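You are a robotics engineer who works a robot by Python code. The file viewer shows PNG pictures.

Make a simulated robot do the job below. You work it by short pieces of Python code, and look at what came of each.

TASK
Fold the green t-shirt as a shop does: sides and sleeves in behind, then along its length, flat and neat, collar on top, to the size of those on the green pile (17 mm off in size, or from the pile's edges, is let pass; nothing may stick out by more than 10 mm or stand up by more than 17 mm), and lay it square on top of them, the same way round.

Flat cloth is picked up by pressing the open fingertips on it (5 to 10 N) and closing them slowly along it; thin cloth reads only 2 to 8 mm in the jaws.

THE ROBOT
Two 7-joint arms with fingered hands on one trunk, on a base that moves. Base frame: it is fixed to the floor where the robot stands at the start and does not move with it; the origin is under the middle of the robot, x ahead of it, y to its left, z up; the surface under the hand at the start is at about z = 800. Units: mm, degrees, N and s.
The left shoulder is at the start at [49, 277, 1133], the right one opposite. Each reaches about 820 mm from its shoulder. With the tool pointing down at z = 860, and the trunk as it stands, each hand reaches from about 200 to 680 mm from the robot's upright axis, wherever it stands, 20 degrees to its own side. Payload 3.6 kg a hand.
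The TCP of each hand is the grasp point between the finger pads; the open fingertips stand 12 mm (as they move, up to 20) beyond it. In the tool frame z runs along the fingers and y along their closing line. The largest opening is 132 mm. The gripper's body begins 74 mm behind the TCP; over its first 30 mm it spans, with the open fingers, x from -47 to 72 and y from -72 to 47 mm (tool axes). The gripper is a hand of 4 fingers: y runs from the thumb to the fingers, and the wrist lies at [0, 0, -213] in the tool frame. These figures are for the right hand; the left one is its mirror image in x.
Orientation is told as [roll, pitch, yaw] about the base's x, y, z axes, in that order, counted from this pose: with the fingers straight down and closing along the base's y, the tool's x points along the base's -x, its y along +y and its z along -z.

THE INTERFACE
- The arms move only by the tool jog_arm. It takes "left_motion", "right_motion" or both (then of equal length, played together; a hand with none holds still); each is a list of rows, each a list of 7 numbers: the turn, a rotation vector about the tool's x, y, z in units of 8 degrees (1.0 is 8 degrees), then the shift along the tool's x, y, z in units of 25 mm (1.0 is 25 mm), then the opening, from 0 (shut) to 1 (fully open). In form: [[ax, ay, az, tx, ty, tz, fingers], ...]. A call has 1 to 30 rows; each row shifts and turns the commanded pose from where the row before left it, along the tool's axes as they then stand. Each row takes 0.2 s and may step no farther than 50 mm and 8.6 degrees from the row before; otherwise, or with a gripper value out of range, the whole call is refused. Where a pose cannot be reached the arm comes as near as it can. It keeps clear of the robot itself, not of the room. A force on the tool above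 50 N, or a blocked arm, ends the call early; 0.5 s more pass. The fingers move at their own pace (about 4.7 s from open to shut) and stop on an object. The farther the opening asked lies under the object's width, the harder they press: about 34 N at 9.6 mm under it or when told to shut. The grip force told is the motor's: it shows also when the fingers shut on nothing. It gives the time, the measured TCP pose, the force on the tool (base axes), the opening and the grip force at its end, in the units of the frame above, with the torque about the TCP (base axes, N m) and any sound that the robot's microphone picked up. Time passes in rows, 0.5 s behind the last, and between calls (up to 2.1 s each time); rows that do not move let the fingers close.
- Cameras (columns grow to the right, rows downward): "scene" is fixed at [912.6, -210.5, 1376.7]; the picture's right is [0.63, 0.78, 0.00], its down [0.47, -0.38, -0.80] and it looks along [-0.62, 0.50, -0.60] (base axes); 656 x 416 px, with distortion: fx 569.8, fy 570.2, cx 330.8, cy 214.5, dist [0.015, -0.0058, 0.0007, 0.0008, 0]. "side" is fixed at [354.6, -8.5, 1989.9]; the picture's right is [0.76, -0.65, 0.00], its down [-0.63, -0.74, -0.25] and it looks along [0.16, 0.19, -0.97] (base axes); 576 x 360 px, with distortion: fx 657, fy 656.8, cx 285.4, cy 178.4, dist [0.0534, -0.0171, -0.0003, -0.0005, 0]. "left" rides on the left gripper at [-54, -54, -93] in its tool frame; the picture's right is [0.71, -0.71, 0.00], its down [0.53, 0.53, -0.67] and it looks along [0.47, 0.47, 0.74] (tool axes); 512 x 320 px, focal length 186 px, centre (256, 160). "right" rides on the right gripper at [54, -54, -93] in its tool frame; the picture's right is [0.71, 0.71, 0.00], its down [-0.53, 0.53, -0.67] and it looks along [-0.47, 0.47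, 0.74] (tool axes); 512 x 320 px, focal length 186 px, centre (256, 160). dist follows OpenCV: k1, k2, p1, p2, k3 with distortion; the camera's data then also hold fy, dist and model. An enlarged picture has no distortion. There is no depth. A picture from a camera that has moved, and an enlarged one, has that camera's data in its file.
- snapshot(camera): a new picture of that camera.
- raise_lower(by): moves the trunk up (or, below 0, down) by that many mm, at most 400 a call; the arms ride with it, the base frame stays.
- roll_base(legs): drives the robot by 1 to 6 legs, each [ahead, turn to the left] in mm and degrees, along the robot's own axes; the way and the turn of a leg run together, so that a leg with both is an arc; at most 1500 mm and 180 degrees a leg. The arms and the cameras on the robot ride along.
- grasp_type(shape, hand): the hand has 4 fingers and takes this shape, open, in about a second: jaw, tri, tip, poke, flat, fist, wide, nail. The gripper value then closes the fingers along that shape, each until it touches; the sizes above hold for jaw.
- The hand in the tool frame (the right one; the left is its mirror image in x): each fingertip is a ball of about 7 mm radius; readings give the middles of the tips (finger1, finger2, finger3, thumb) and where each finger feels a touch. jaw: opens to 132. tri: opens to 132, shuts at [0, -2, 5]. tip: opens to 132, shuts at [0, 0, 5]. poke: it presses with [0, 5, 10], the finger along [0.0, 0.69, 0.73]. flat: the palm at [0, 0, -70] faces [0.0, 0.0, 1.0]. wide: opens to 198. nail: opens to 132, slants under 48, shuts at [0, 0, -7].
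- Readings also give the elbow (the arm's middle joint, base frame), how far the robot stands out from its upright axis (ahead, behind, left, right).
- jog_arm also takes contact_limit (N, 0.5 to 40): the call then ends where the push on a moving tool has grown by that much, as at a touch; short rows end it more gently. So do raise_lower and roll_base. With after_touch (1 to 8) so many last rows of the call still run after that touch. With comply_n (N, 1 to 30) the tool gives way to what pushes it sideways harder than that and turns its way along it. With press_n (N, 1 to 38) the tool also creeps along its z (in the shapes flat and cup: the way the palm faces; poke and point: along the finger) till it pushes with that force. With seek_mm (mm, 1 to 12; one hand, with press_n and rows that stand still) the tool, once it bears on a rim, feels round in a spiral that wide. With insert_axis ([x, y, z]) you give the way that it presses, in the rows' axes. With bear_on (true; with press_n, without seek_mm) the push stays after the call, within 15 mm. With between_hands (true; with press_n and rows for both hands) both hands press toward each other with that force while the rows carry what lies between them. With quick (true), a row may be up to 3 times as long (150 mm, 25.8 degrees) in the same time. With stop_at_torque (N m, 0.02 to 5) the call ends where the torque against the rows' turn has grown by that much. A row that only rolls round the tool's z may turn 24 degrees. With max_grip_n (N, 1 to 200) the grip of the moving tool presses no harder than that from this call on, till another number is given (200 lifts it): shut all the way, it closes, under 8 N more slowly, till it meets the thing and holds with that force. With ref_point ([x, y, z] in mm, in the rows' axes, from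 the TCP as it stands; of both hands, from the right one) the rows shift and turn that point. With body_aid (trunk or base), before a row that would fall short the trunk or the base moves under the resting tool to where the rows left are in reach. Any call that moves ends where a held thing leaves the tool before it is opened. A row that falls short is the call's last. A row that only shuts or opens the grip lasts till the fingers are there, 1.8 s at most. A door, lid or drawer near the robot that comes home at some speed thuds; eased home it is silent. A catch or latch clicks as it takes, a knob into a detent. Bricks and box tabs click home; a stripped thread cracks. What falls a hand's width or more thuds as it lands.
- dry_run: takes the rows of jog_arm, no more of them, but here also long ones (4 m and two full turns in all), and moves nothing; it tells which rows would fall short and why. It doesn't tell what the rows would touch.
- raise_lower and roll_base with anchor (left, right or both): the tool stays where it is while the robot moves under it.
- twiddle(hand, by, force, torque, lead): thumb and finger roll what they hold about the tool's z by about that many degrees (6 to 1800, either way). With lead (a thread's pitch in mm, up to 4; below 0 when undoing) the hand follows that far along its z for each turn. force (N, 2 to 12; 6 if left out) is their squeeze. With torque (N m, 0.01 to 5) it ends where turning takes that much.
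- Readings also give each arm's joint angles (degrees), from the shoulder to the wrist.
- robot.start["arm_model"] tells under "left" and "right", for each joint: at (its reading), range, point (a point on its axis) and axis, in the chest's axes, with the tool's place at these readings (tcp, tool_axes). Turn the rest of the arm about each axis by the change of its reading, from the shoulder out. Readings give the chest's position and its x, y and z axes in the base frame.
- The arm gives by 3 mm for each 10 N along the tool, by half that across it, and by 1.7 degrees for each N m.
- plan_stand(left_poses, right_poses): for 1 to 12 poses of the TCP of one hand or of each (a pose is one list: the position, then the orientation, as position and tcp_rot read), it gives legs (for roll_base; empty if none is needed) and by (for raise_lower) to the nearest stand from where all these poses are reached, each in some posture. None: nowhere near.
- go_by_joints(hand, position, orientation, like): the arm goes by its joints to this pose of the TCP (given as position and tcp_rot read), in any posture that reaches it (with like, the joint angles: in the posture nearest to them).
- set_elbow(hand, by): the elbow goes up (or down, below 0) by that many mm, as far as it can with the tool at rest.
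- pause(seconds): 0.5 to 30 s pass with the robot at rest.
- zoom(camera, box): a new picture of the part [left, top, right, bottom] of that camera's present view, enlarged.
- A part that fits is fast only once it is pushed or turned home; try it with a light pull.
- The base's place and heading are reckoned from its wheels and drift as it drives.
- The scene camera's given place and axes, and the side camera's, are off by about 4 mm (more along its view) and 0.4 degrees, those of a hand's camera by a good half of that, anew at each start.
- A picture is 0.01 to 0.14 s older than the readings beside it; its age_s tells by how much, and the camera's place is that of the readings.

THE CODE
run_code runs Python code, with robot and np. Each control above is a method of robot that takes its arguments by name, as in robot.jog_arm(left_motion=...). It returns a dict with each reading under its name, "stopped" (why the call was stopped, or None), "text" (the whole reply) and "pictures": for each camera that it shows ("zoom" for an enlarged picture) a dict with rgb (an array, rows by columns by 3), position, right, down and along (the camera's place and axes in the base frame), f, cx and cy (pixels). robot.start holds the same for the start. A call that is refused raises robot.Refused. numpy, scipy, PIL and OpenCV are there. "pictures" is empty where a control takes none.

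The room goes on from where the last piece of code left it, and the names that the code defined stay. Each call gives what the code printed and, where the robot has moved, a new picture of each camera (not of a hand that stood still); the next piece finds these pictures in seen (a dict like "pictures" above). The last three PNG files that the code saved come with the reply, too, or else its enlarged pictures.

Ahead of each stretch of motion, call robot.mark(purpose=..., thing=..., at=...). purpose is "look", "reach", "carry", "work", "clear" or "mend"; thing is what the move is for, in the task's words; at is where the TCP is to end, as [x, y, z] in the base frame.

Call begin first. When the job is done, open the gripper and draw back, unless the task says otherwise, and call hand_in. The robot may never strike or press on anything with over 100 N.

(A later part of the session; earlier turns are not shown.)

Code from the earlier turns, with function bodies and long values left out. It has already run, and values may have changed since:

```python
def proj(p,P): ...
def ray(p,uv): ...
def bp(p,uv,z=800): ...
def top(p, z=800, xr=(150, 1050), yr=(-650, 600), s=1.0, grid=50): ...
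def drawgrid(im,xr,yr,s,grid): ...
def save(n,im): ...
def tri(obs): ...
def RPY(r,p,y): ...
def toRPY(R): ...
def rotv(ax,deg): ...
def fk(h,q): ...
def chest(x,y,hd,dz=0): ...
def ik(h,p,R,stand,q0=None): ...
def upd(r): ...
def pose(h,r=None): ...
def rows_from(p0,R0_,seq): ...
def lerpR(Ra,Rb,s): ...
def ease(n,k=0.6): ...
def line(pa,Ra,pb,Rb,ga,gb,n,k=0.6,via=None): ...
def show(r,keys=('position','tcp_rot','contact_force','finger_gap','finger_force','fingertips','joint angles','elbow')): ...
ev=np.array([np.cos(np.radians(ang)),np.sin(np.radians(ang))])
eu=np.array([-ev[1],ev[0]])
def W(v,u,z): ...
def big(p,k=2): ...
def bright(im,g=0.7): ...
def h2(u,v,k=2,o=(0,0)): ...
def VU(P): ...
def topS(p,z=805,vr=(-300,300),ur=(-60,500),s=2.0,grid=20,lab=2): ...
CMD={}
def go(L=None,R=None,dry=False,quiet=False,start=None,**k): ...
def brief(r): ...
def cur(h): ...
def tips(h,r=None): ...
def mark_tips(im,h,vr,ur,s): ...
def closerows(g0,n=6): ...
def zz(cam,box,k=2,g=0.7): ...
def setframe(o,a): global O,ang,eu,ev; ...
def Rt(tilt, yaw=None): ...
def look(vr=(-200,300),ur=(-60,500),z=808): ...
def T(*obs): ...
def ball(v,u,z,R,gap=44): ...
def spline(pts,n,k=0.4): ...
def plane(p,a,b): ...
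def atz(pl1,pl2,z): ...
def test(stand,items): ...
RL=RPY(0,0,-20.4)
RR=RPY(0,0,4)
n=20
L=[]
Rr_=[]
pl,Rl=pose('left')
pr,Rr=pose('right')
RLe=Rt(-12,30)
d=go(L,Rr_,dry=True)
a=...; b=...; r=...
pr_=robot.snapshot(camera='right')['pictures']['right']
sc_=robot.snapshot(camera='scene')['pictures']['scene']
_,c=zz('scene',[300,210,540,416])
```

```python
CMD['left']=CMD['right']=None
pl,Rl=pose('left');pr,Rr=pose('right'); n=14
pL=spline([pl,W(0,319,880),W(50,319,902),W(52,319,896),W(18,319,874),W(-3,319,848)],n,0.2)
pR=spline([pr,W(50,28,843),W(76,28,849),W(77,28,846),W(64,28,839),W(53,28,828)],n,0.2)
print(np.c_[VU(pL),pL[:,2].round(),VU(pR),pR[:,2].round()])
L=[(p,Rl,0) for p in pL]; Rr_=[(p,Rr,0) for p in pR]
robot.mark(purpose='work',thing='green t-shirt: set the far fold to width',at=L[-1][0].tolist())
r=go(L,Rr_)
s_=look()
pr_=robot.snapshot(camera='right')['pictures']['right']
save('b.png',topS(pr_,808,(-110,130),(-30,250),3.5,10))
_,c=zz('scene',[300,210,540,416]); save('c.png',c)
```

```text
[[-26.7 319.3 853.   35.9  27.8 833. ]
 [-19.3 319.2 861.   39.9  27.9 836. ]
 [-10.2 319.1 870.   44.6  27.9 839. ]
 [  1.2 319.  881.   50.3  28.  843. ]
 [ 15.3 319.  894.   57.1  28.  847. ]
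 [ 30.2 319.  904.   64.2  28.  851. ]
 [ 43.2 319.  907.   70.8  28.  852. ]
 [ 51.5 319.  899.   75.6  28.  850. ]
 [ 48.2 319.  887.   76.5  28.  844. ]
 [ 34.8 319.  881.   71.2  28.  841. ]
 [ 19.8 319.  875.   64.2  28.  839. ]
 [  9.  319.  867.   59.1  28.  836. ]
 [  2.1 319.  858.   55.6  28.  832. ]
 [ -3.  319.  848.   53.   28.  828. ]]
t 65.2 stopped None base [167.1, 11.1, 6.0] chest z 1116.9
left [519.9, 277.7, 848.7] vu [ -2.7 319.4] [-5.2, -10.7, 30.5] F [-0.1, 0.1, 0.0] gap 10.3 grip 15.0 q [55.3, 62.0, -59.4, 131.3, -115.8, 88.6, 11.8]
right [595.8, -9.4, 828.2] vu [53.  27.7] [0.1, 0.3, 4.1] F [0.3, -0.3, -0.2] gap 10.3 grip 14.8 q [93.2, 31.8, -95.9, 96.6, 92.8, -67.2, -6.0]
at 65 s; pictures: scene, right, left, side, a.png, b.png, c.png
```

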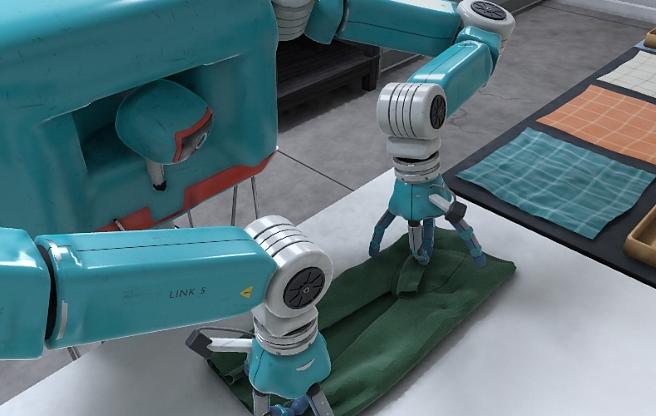

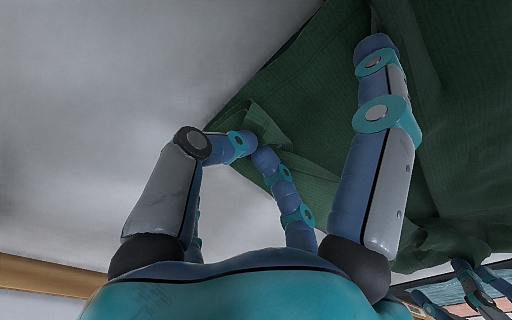

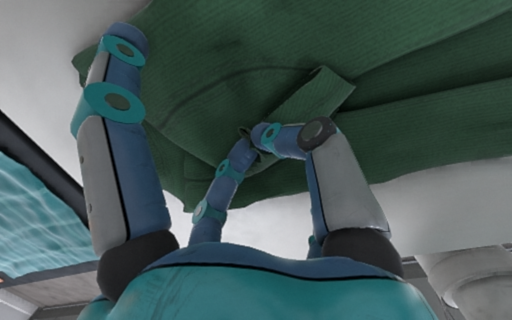

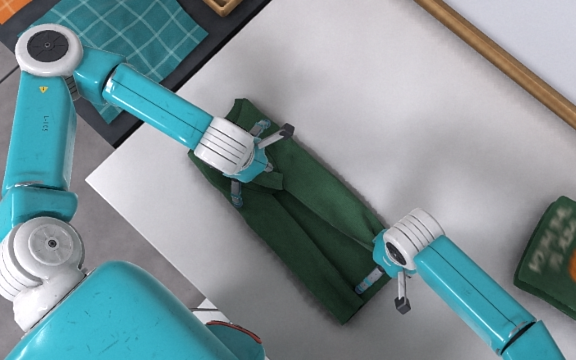

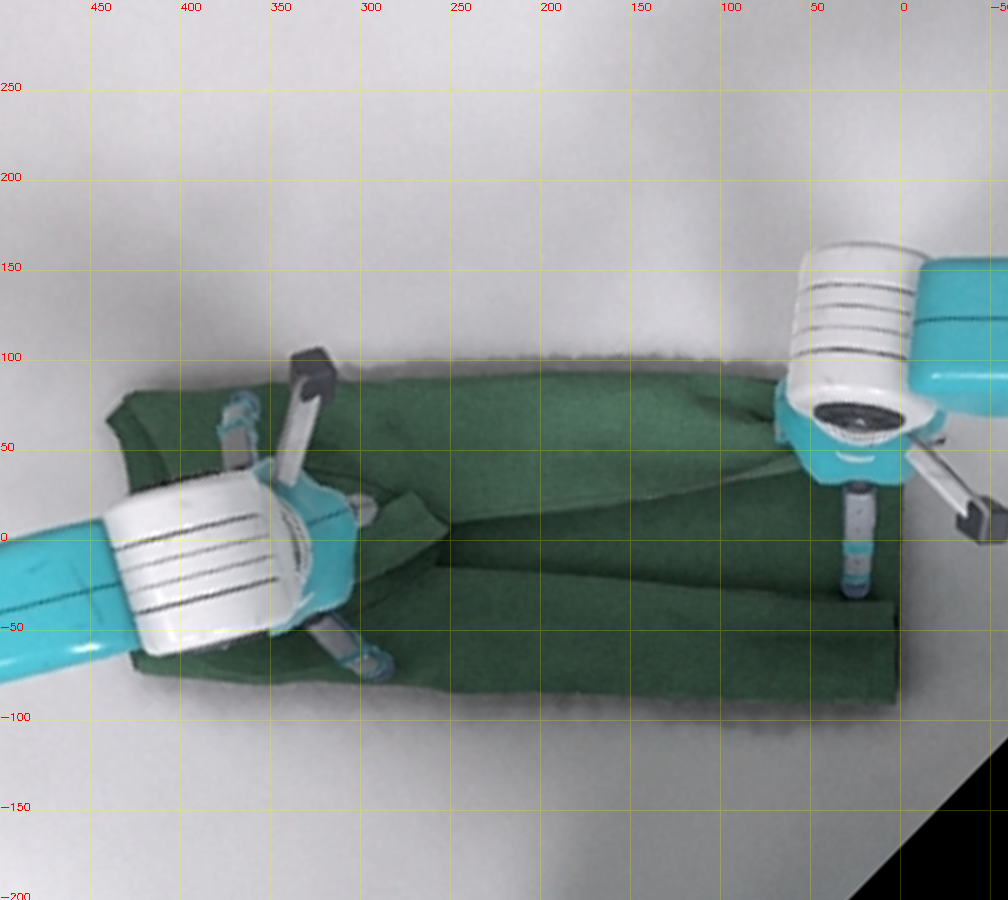

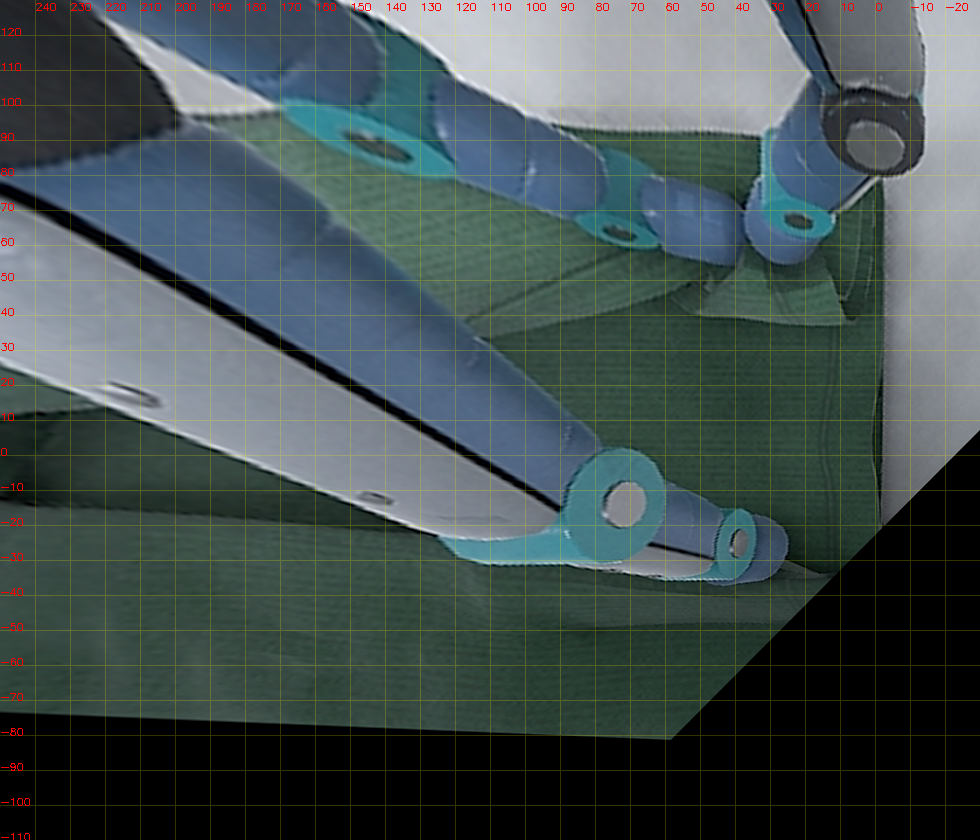

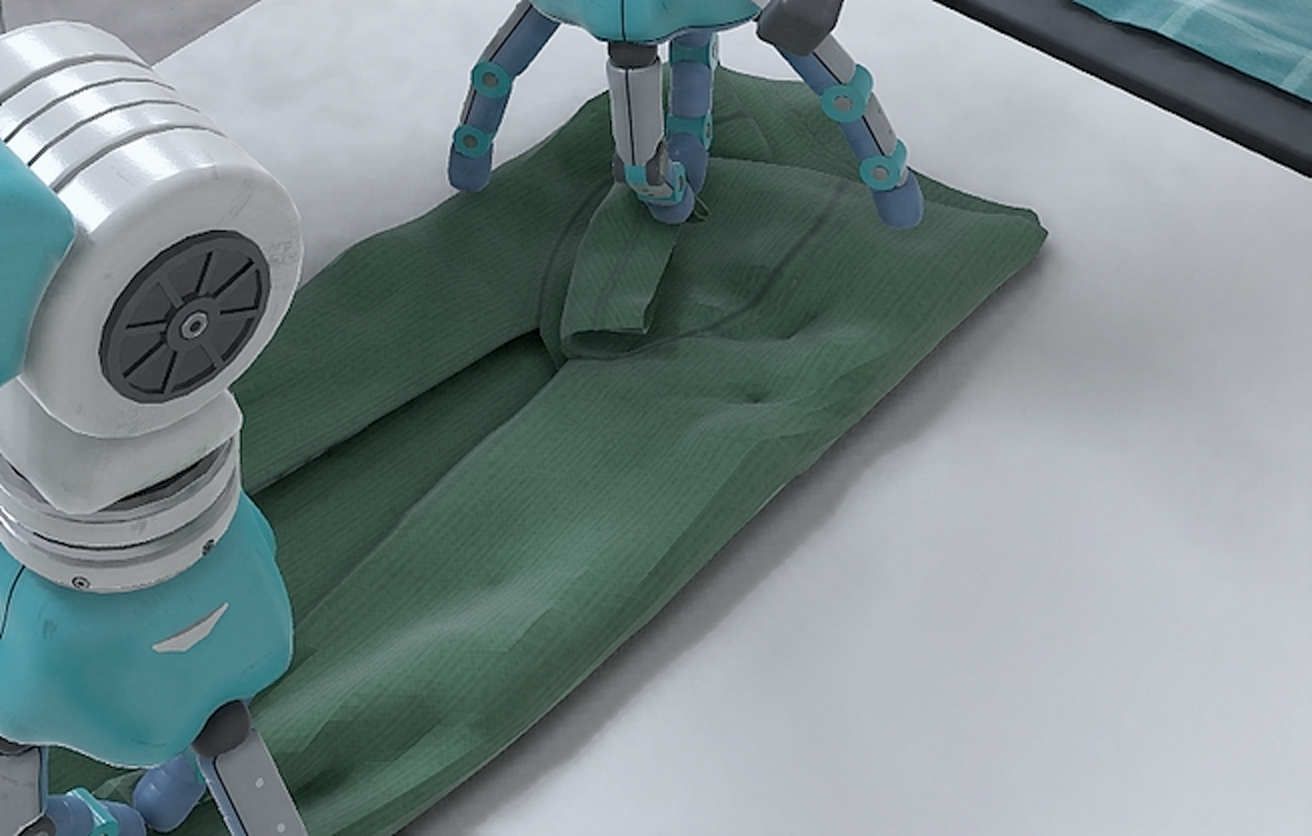

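```python
CMD['left']=CMD['right']=None
pl,Rl=pose('left');pr,Rr=pose('right'); n=11
Rtop=Rt(-12,8)
pL=spline([pl,W(30,321,888),W(80,323,918),W(135,324,922)],n,0.5)
pR=spline([pr,W(64,28,839),W(80,28,848),W(98,29,852)],n,0.5)
L=[(p,lerpR(Rl,Rtop,s),0) for p,s in zip(pL,ease(n,0.5))]; Rr_=[(p,Rr,0) for p in pR]
robot.mark(purpose='work',thing='green t-shirt: set the far fold to width at the shoulder',at=W(-2,324,848).tolist())
r=go(L,Rr_)
s_=look()
_,c=zz('scene',[340,170,600,400]); save('c.png',c)
```

```text
t 67.8 stopped None base [167.1, 11.1, 6.0] chest z 1116.9
left [657.4, 291.3, 921.8] vu [135.5 323.4] [-1.1, -12.1, 8.0] F [-0.3, 0.0, 0.0] gap 10.3 grip 14.6 q [70.8, 55.1, -57.7, 101.1, -104.4, 89.4, -30.1]
right [640.8, -4.3, 852.2] vu [98.3 29.7] [0.0, 0.3, 4.0] F [0.2, -0.4, -0.3] gap 10.3 grip 15.0 q [93.9, 30.6, -92.9, 86.2, 97.2, -71.3, -15.5]
at 68 s; pictures: scene, right, left, side, a.png, c.png
```

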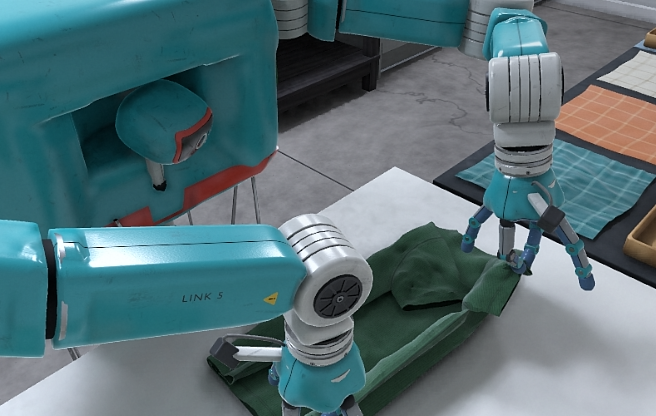

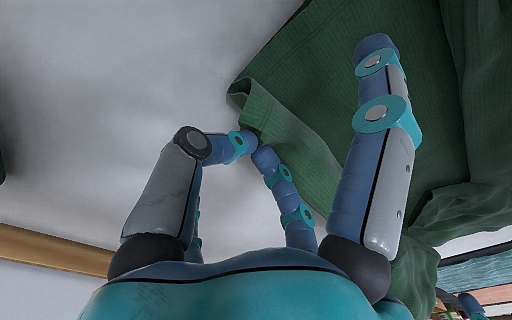

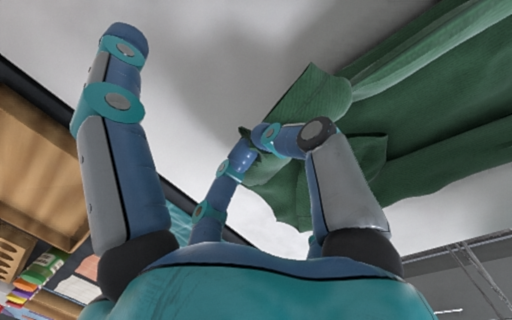

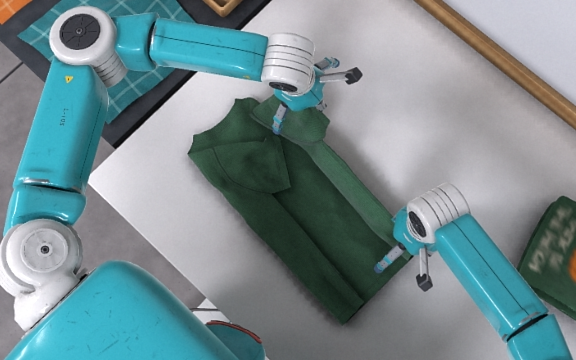

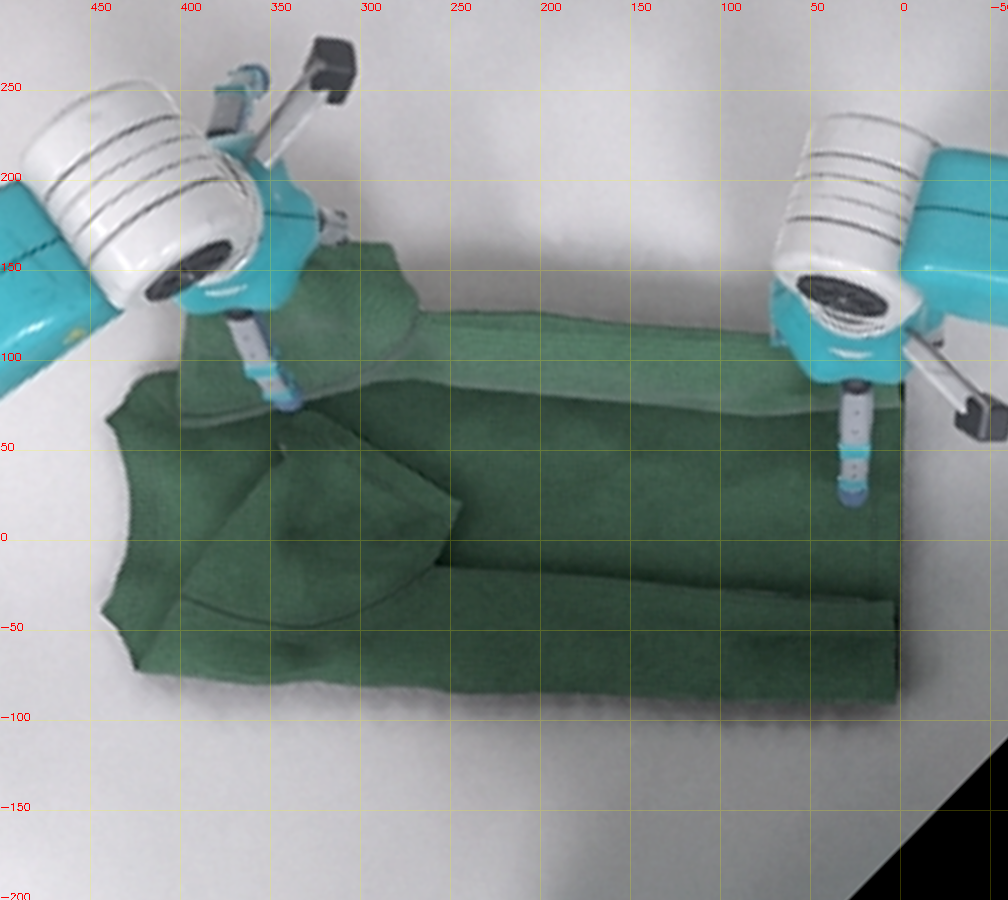

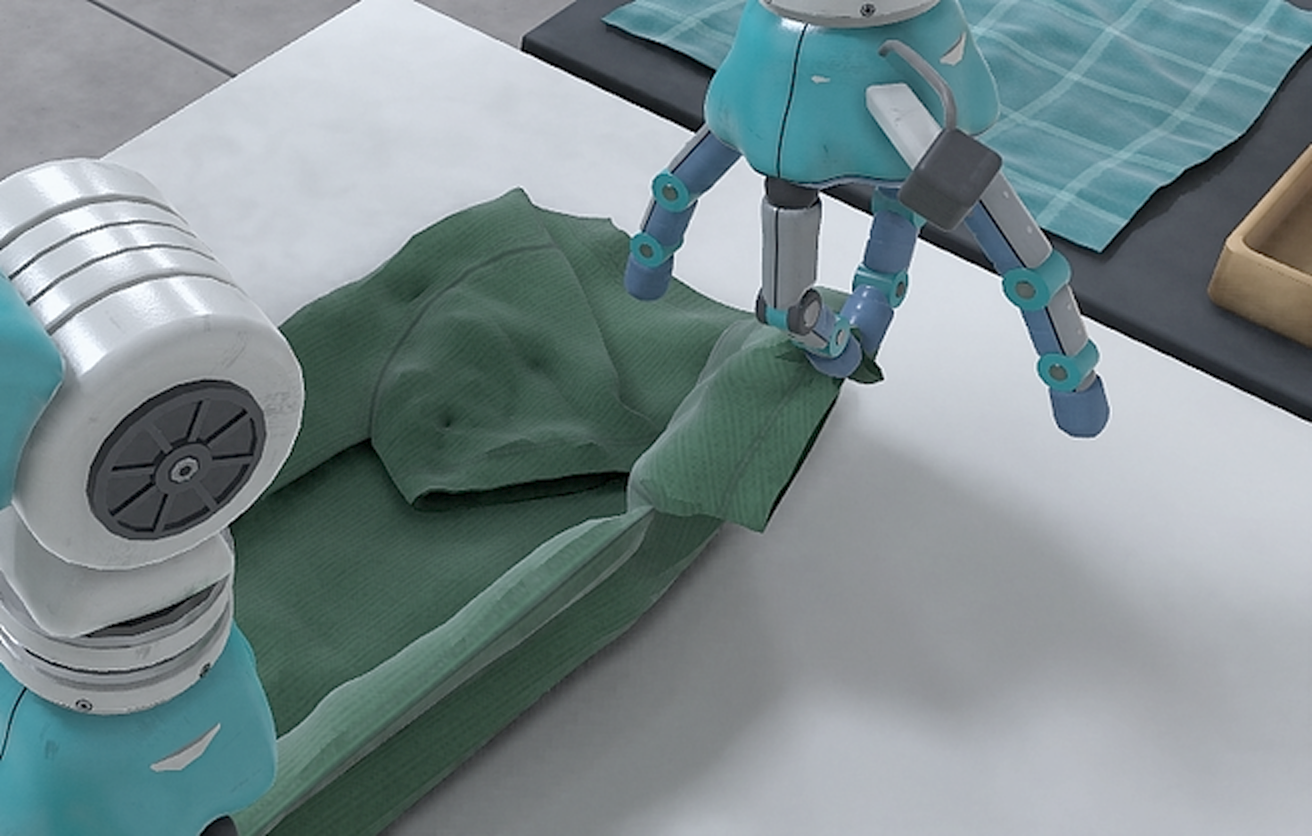

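```python
CMD['left']=CMD['right']=None
pl,Rl=pose('left');pr,Rr=pose('right'); n=12
RLe=Rt(-25,28)
pL=spline([pl,W(85,324,928),W(35,324,903),W(-3,323,864)],n,0.5)
pR=spline([pr,W(80,28,850),W(63,28,841),W(53,28,828)],n,0.5)
L=[(p,lerpR(Rl,RLe,min(1,s*1.3)),0) for p,s in zip(pL,ease(n,0.5))]; Rr_=[(p,Rr,0) for p in pR]
d=go(L,Rr_,dry=True)
r=go(L,Rr_)
s_=look()
_,c=zz('scene',[300,210,540,416]); save('c.png',c)
_,a=zz('left',[130,20,400,220]); save('b.png',a)
```

```text
every row is in reach
left fingertips at the last pose, as now bent (base frame): [[580.0, 317.0, 890.0], [517.0, 287.0, 861.0], [461.0, 247.0, 832.0], [523.0, 276.0, 863.0]]
right fingertips at the last pose, as now bent (base frame): [[520.0, -15.0, 824.0], [595.0, -2.0, 825.0], [671.0, -4.0, 824.0], [596.0, -15.0, 826.0]]
t 70.9 stopped None base [167.1, 11.1, 6.0] chest z 1114.4
left [518.5, 281.9, 864.2] vu [ -3.8 323.7] [-10.3, -22.6, 29.9] F [-0.1, -0.2, 0.2] gap 10.3 grip 14.7 q [52.6, 65.2, -58.9, 141.2, -129.7, 88.8, 15.7]
right [596.1, -9.5, 827.8] vu [53.3 27.6] [0.1, 0.3, 4.1] F [0.5, -0.3, -0.1] gap 10.3 grip 15.1 q [93.5, 32.0, -95.9, 96.8, 93.1, -67.3, -5.9]
at 72 s; pictures: scene, right, left, side, a.png, c.png, b.png
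```

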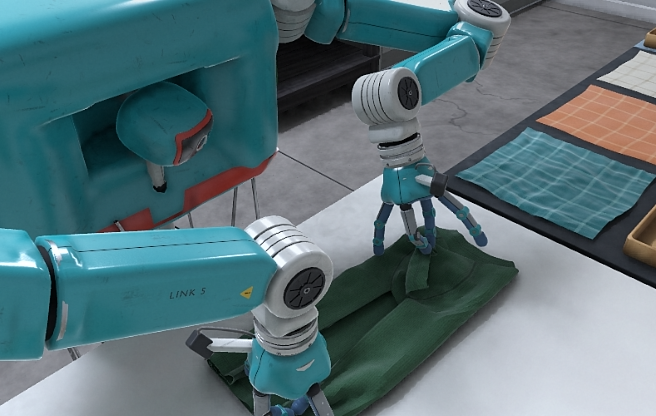

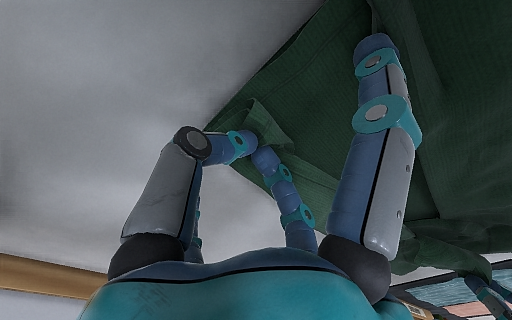

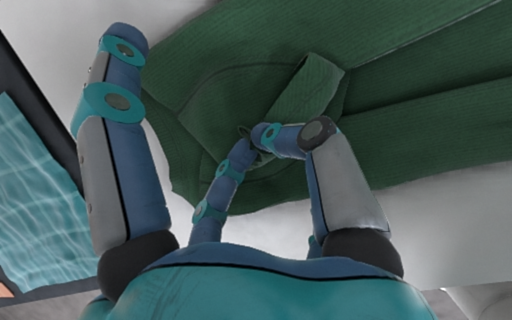

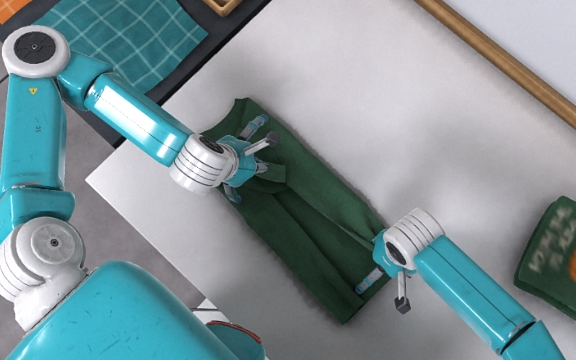

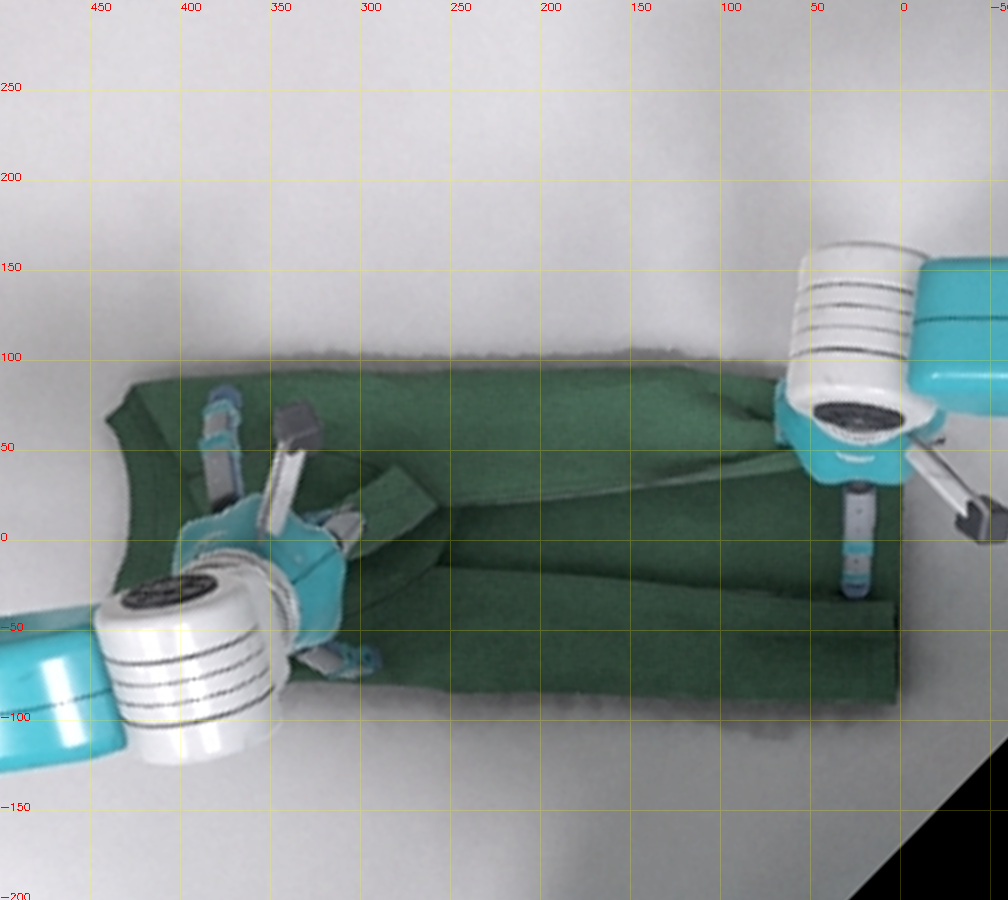

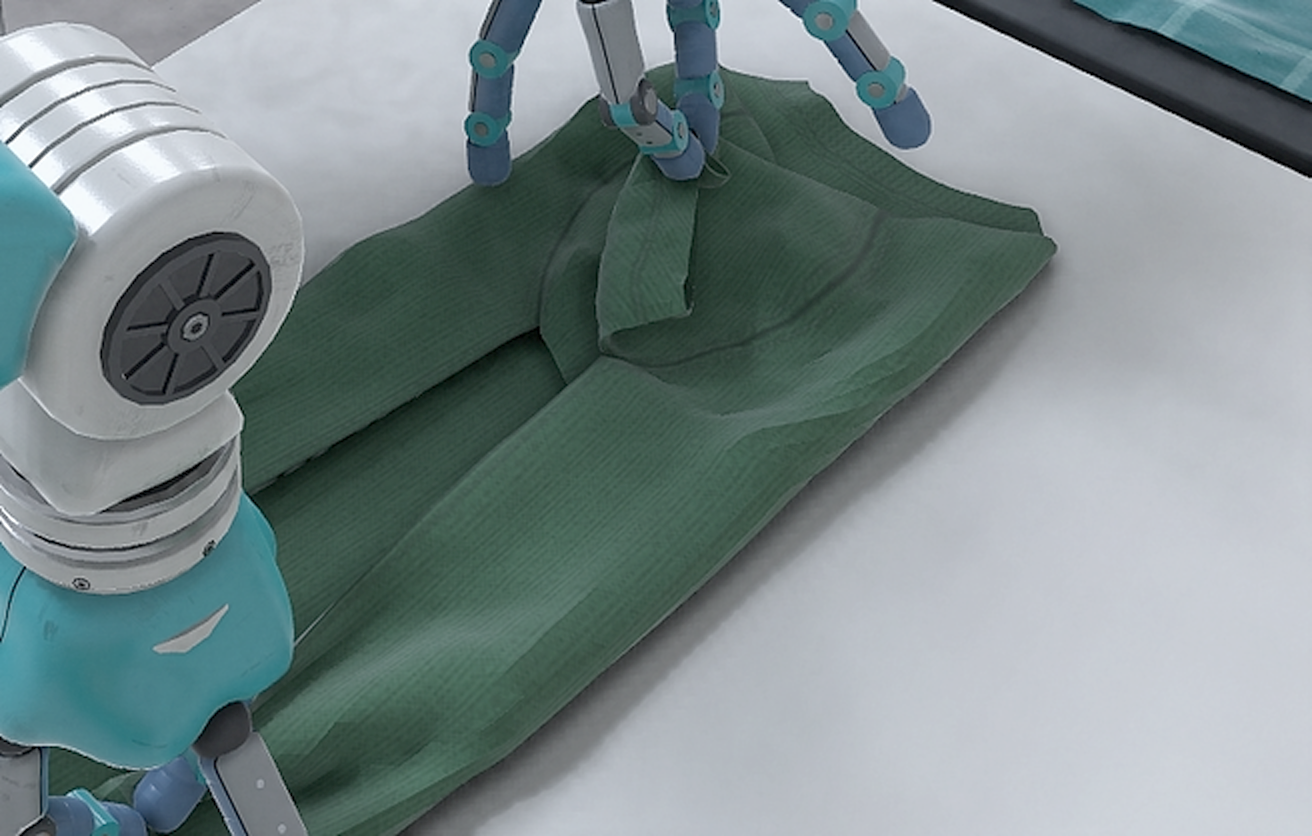

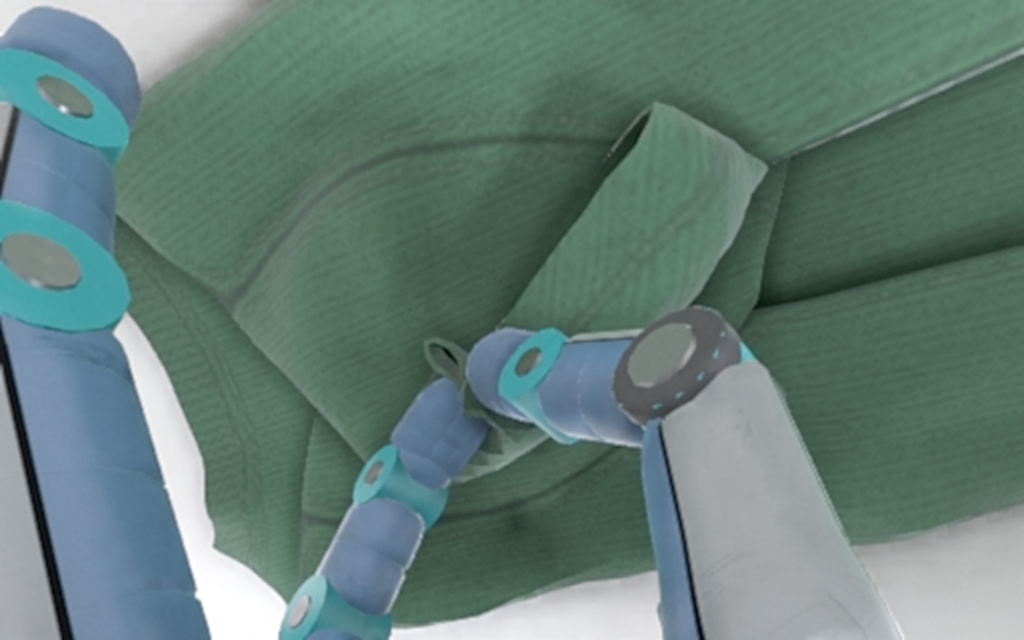

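```python
CMD['left']=CMD['right']=None
pl,Rl=pose('left');pr,Rr=pose('right')
g1=22/132
robot.mark(purpose='clear',thing='green t-shirt: let go of the far side',at=W(-55,305,868).tolist())
L=[(pl,Rl,g1)]*2; Rr_=[(pr,Rr,g1)]*2
L+=line(pl,Rl,W(-55,305,868),Rt(0,22),g1,g1,7); Rr_+=line(pr,Rr,W(5,28,838),Rr,g1,g1,7)
d=go(L,Rr_,dry=True)
r=go(L,Rr_)
s_=look()
_,c=zz('scene',[300,210,540,416]); save('c.png',c)
_,a=zz('right',[130,20,400,220]); save('b.png',a)
```

```text
every row is in reach
left fingertips at the last pose, as now bent (base frame): [[539.0, 288.0, 865.0], [467.0, 265.0, 865.0], [400.0, 231.0, 864.0], [472.0, 253.0, 865.0]]
right fingertips at the last pose, as now bent (base frame): [[472.0, -18.0, 834.0], [547.0, -5.0, 835.0], [622.0, -7.0, 834.0], [548.0, -18.0, 836.0]]
t 74.6 stopped None base [167.1, 11.1, 6.0] chest z 1116.3
left [469.6, 258.8, 869.1] vu [-54.2 304.1] [-0.6, -0.1, 22.0] F [0.4, 0.0, -0.1] gap 21.6 grip 0.1 q [58.7, 61.1, -58.0, 134.0, -100.5, 93.6, 8.1]
right [547.7, -12.0, 838.8] vu [ 4.9 28.5] [-0.1, -0.1, 4.1] F [0.4, -0.4, 0.1] gap 22.8 grip 0.1 q [95.1, 33.1, -95.8, 107.7, 90.2, -67.3, 4.6]
at 75 s; pictures: scene, right, left, side, a.png, c.png, b.png
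```

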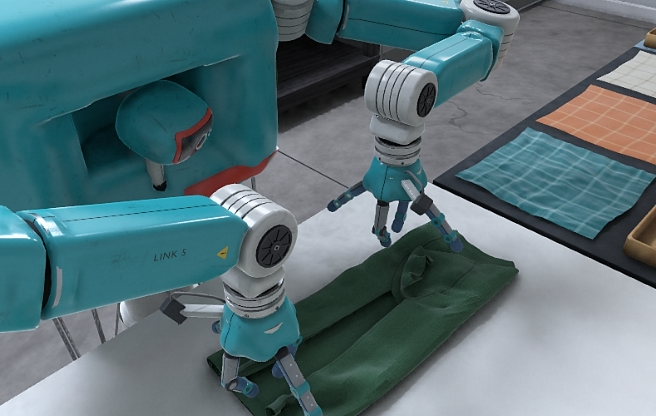

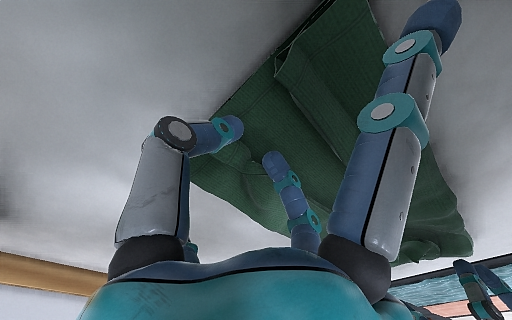

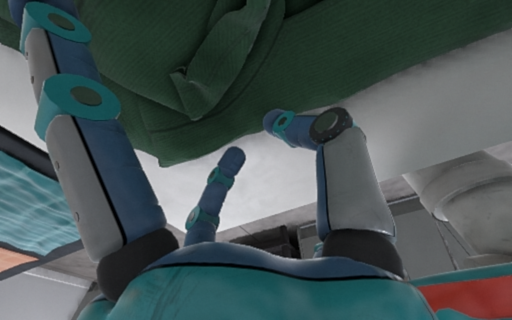

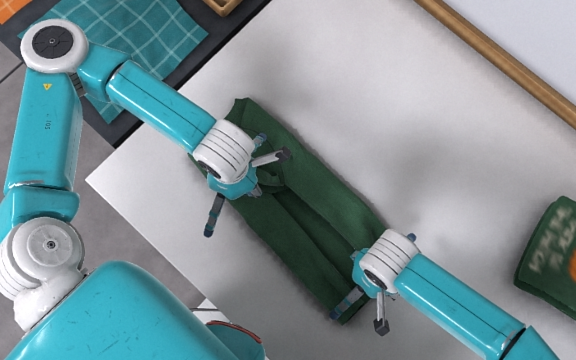

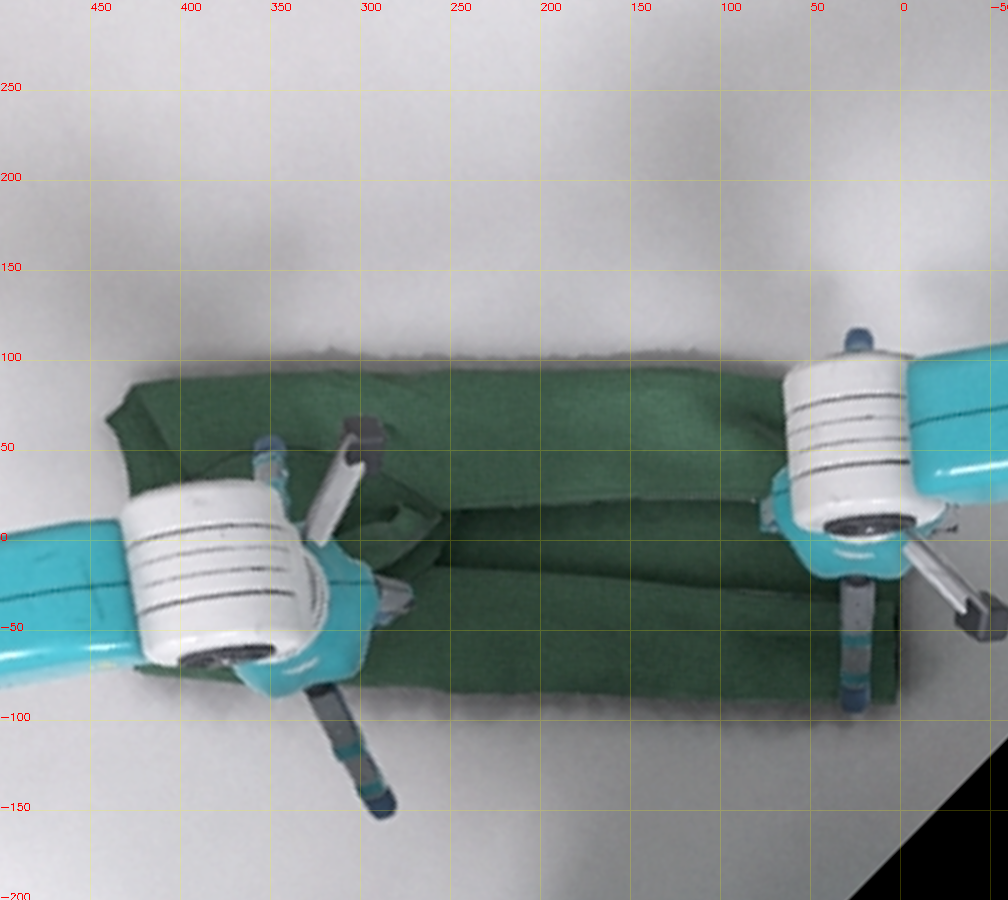

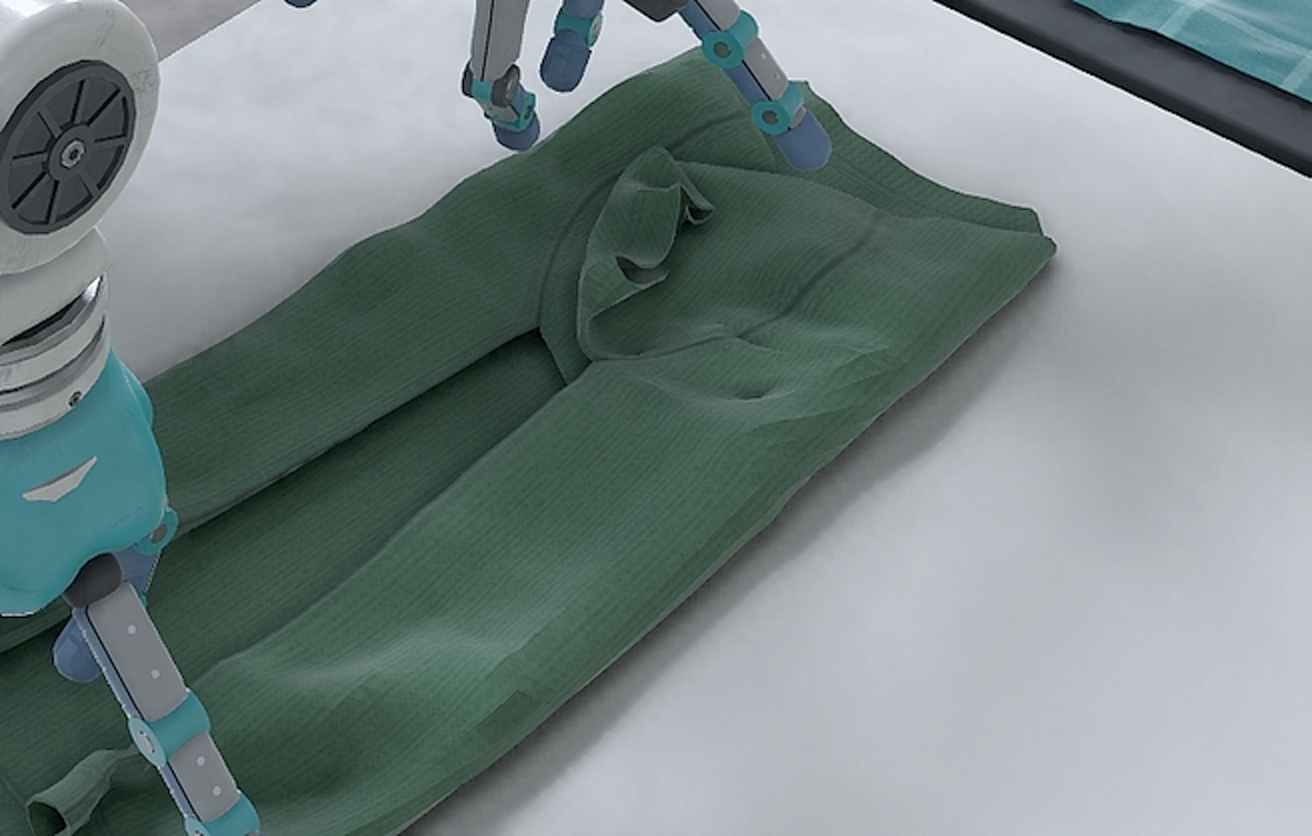

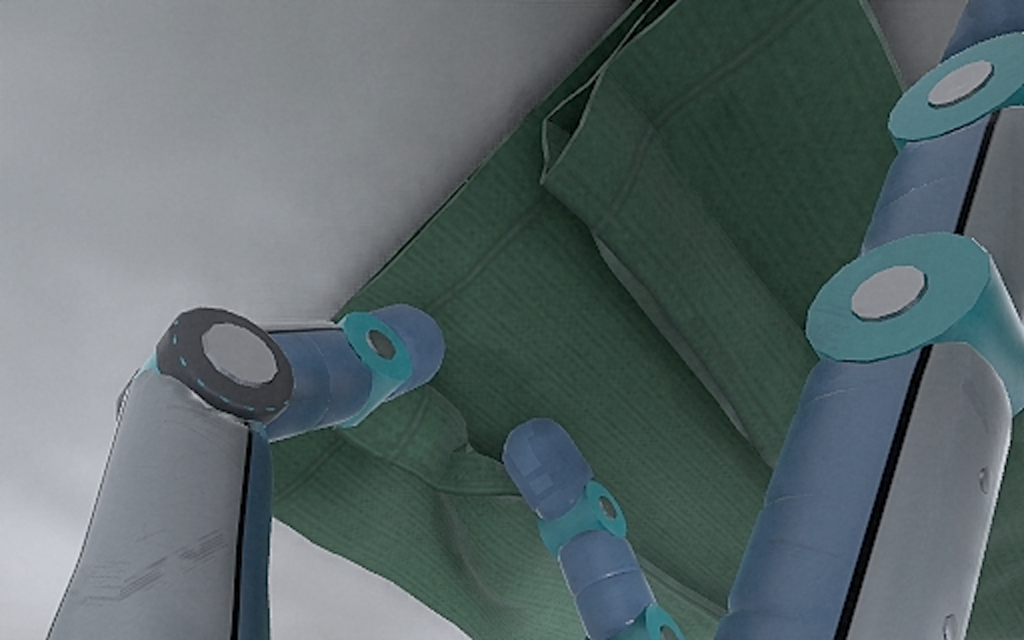

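```python
za,a=zz('left',[130,0,300,150]); zb,b=zz('scene',[380,230,470,310]); zc,c=zz('side',[230,140,310,210])
save('a.png',a);save('b.png',b);save('c.png',c)
```

```text
at 75 s; pictures: a.png, b.png, c.png
```

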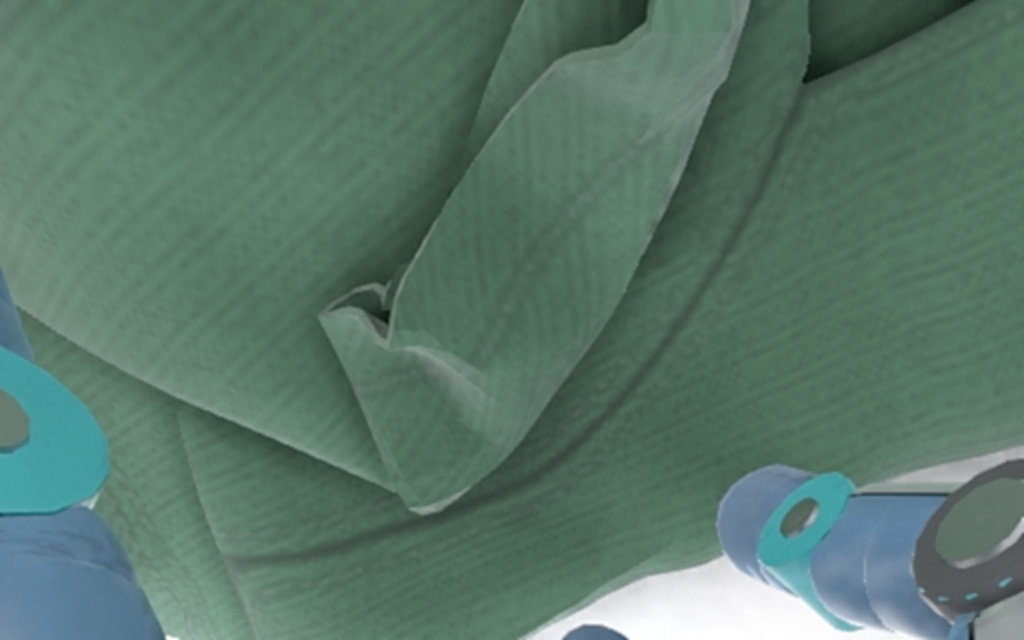

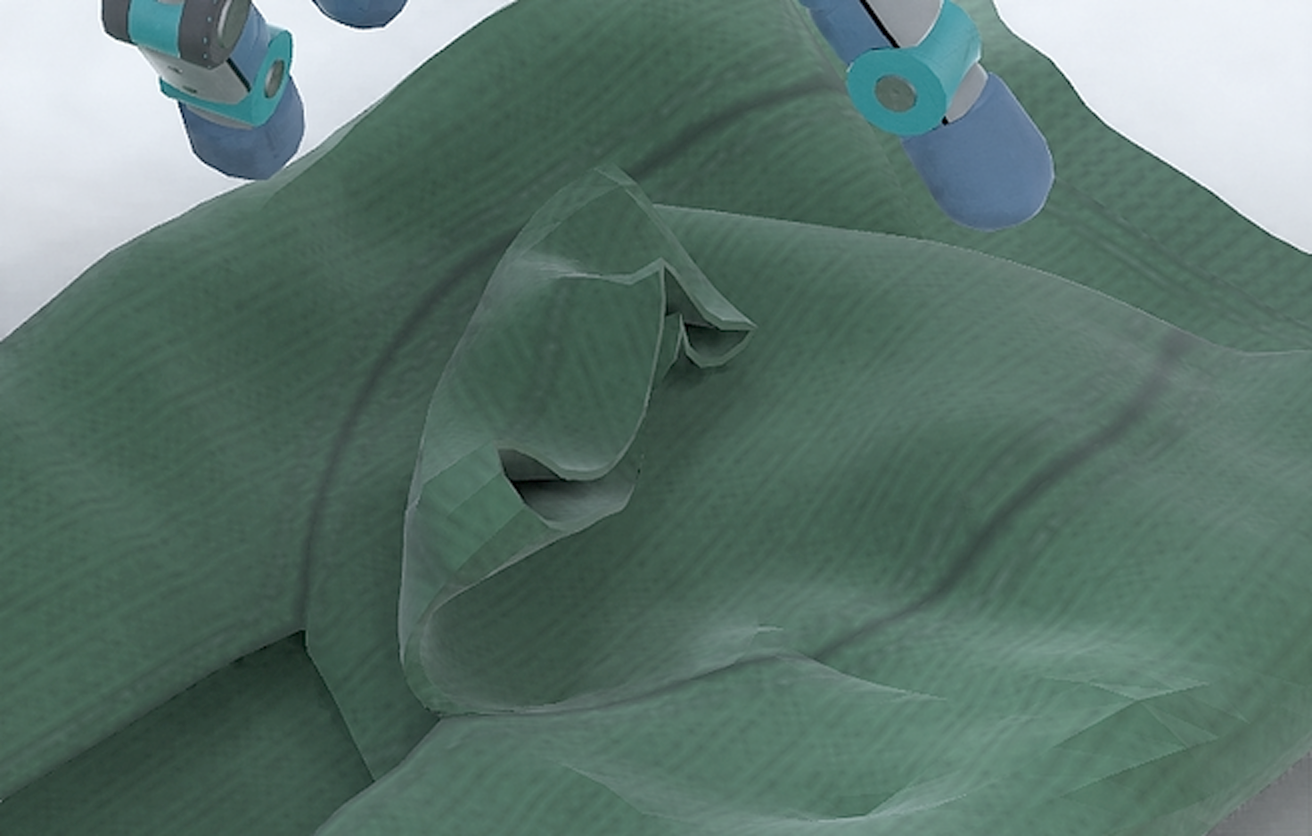

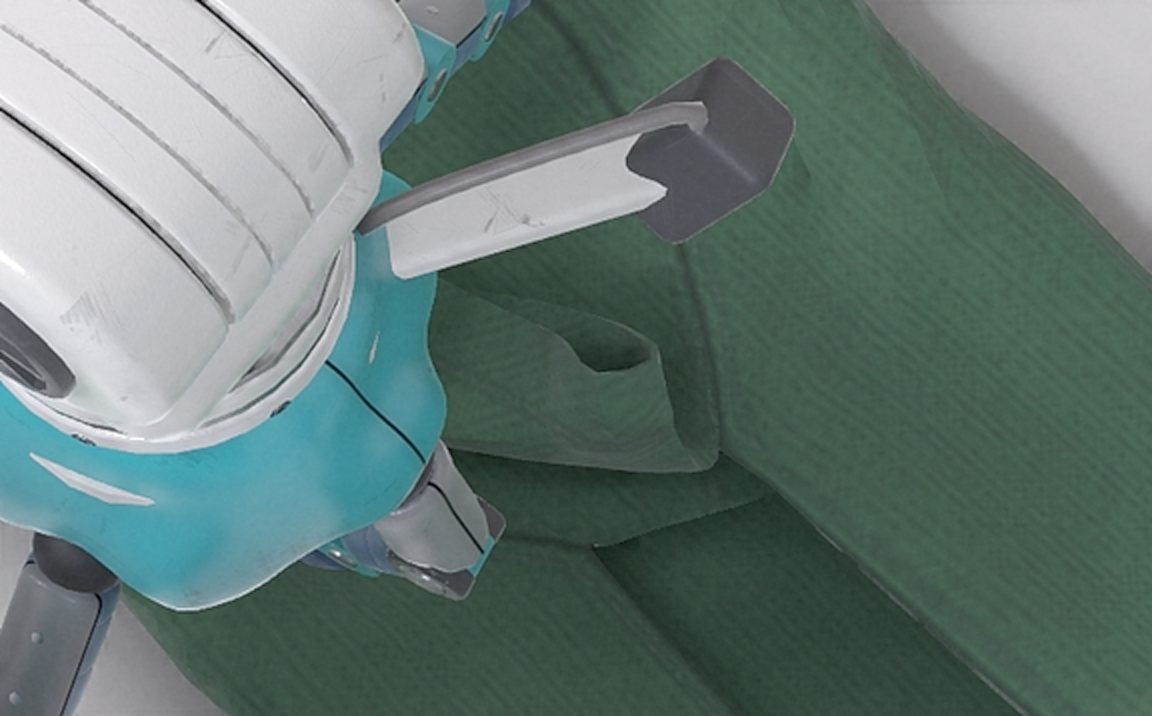

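```python
print('tip',T((za,(320,318)),(zb,(755,327))))
print('notch',T((za,(390,342)),(zb,(662,262))))
print('crease top end',T((za,(420,512)),(zb,(608,167))))
print('mid edge',T((za,(555,62)),(zb,(595,475))))
print('peak',T((za,(648,25)),(zb,(499,449)),(zc,(597,370))))
print('lower corner',T((zb,(555,527)),(zc,(655,350))))
print('armpit far',T((zb,(442,715)),(zc,(720,452))))
print('armpit near',T((za,(805,82)),(zb,(305,630)),(zc,(597,545))))
print('seam top',T((zb,(1175,340)),(seen['left'],(2*95,2*95))) )
print('front layer edge',T((za,(403,268)),(zb,(680,317))))
```

```text
tip ([3.2, 339.8], np.float64(828.1), [(np.float64(4.6), np.float64(0.3)), (np.float64(4.7), np.float64(-1.7))])
notch ([-2.7, 324.5], np.float64(845.0), [(np.float64(5.4), np.float64(1.0)), (np.float64(5.3), np.float64(-1.1))])
crease top end ([-29.9, 346.4], np.float64(832.5), [(np.float64(2.1), np.float64(0.4)), (np.float64(2.6), np.float64(-0.3))])
mid edge ([14.3, 288.2], np.float64(839.9), [(np.float64(-1.1), np.float64(-0.6)), (np.float64(-1.1), np.float64(-0.2))])
peak ([7.9, 275.5], np.float64(846.5), [(np.float64(10.5), np.float64(19.6)), (np.float64(-1.1), np.float64(4.5)), (np.float64(5.2), np.float64(-10.5))])
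lower corner ([16.7, 273.0], np.float64(841.1), [(np.float64(-11.4), np.float64(2.4)), (np.float64(-0.6), np.float64(-8.6))])
armpit far ([15.5, 255.5], np.float64(818.1), [(np.float64(-9.7), np.float64(2.0)), (np.float64(-0.7), np.float64(-7.3))])
armpit near ([-9.1, 259.3], np.float64(811.7), [(np.float64(5.1), np.float64(14.3)), (np.float64(-2.8), np.float64(6.4)), (np.float64(4.5), np.float64(-10.3))])
seam top ([18.9, 430.7], np.float64(787.1), [(np.float64(13.0), np.float64(-17.1)), (np.float64(6.7), np.float64(-3.4))])
front layer edge ([4.5, 318.0], np.float64(843.4), [(np.float64(1.4), np.float64(0.3)), (np.float64(1.3), np.float64(-0.4))])
at 75 s; pictures: none, as the robot has not moved
```

```python
def lean(R,dirv,deg):
    # tip the tool so that the wrist moves toward horizontal direction dirv (base xy)
    d=np.r_[np.array(dirv[:2],float),0]; d/=np.linalg.norm(d)
    return rotv(np.cross([0,0,1],d),deg)@R
def D(v,u): return v*ev+u*eu
CMD['left']=CMD['right']=None
gb=60; Rb=lean(RPY(0,0,-59),D(0.89,0.46),24)
p0,R0l=pose('left'); n=12
B=lambda v,u,z: ball(v,u,z,Rb,gb)
ps=spline([p0,B(30,322,872),B(48,331,848)],n,0.3)
L=[(p,lerpR(R0l,Rb,s),g1+(gb/132-g1)*s) for p,s in zip(ps,ease(n,0.3))]
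L2=[(p,Rb,gb/132) for p in spline([ps[-1],B(38,327,836),B(15,315,834.5),B(-15,300,836),B(-50,282,835)],14,0.2)]
robot.mark(purpose='mend',thing='green t-shirt: roll out the far cuff',at=L2[-1][0].tolist())
d=go(L+L2,None,dry=True)
print(np.c_[VU([x[0] for x in L+L2]),[round(x[0][2]) for x in L+L2]])
```

```text
every row is in reach
left fingertips at the last pose, as now bent (base frame): [[500.0, 141.0, 862.0], [460.0, 229.0, 842.0], [401.0, 305.0, 862.0], [432.0, 212.0, 856.0]]
[[-48.1 304.  873. ]
 [-41.2 303.9 878. ]
 [-33.5 303.9 883. ]
 [-25.4 304.1 888. ]
 [-17.3 304.5 892. ]
 [ -9.5 305.3 893. ]
 [ -2.4 306.5 893. ]
 [  3.8 308.3 890. ]
 [  8.9 310.4 885. ]
 [ 13.1 312.6 879. ]
 [ 16.7 314.7 873. ]
 [ 19.7 316.6 868. ]
 [ 15.7 315.2 862. ]
 [ 11.  313.2 857. ]
 [  4.9 310.3 854. ]
 [ -2.5 306.4 853. ]
 [-10.8 302.  854. ]
 [-19.1 297.6 855. ]
 [-27.3 293.5 855. ]
 [-35.4 289.5 856. ]
 [-43.3 285.6 856. ]
 [-51.  281.7 856. ]
 [-58.5 277.9 855. ]
 [-65.6 274.3 855. ]
 [-72.2 270.8 855. ]
 [-78.3 267.6 855. ]]
at 75 s; pictures: scene, side
```

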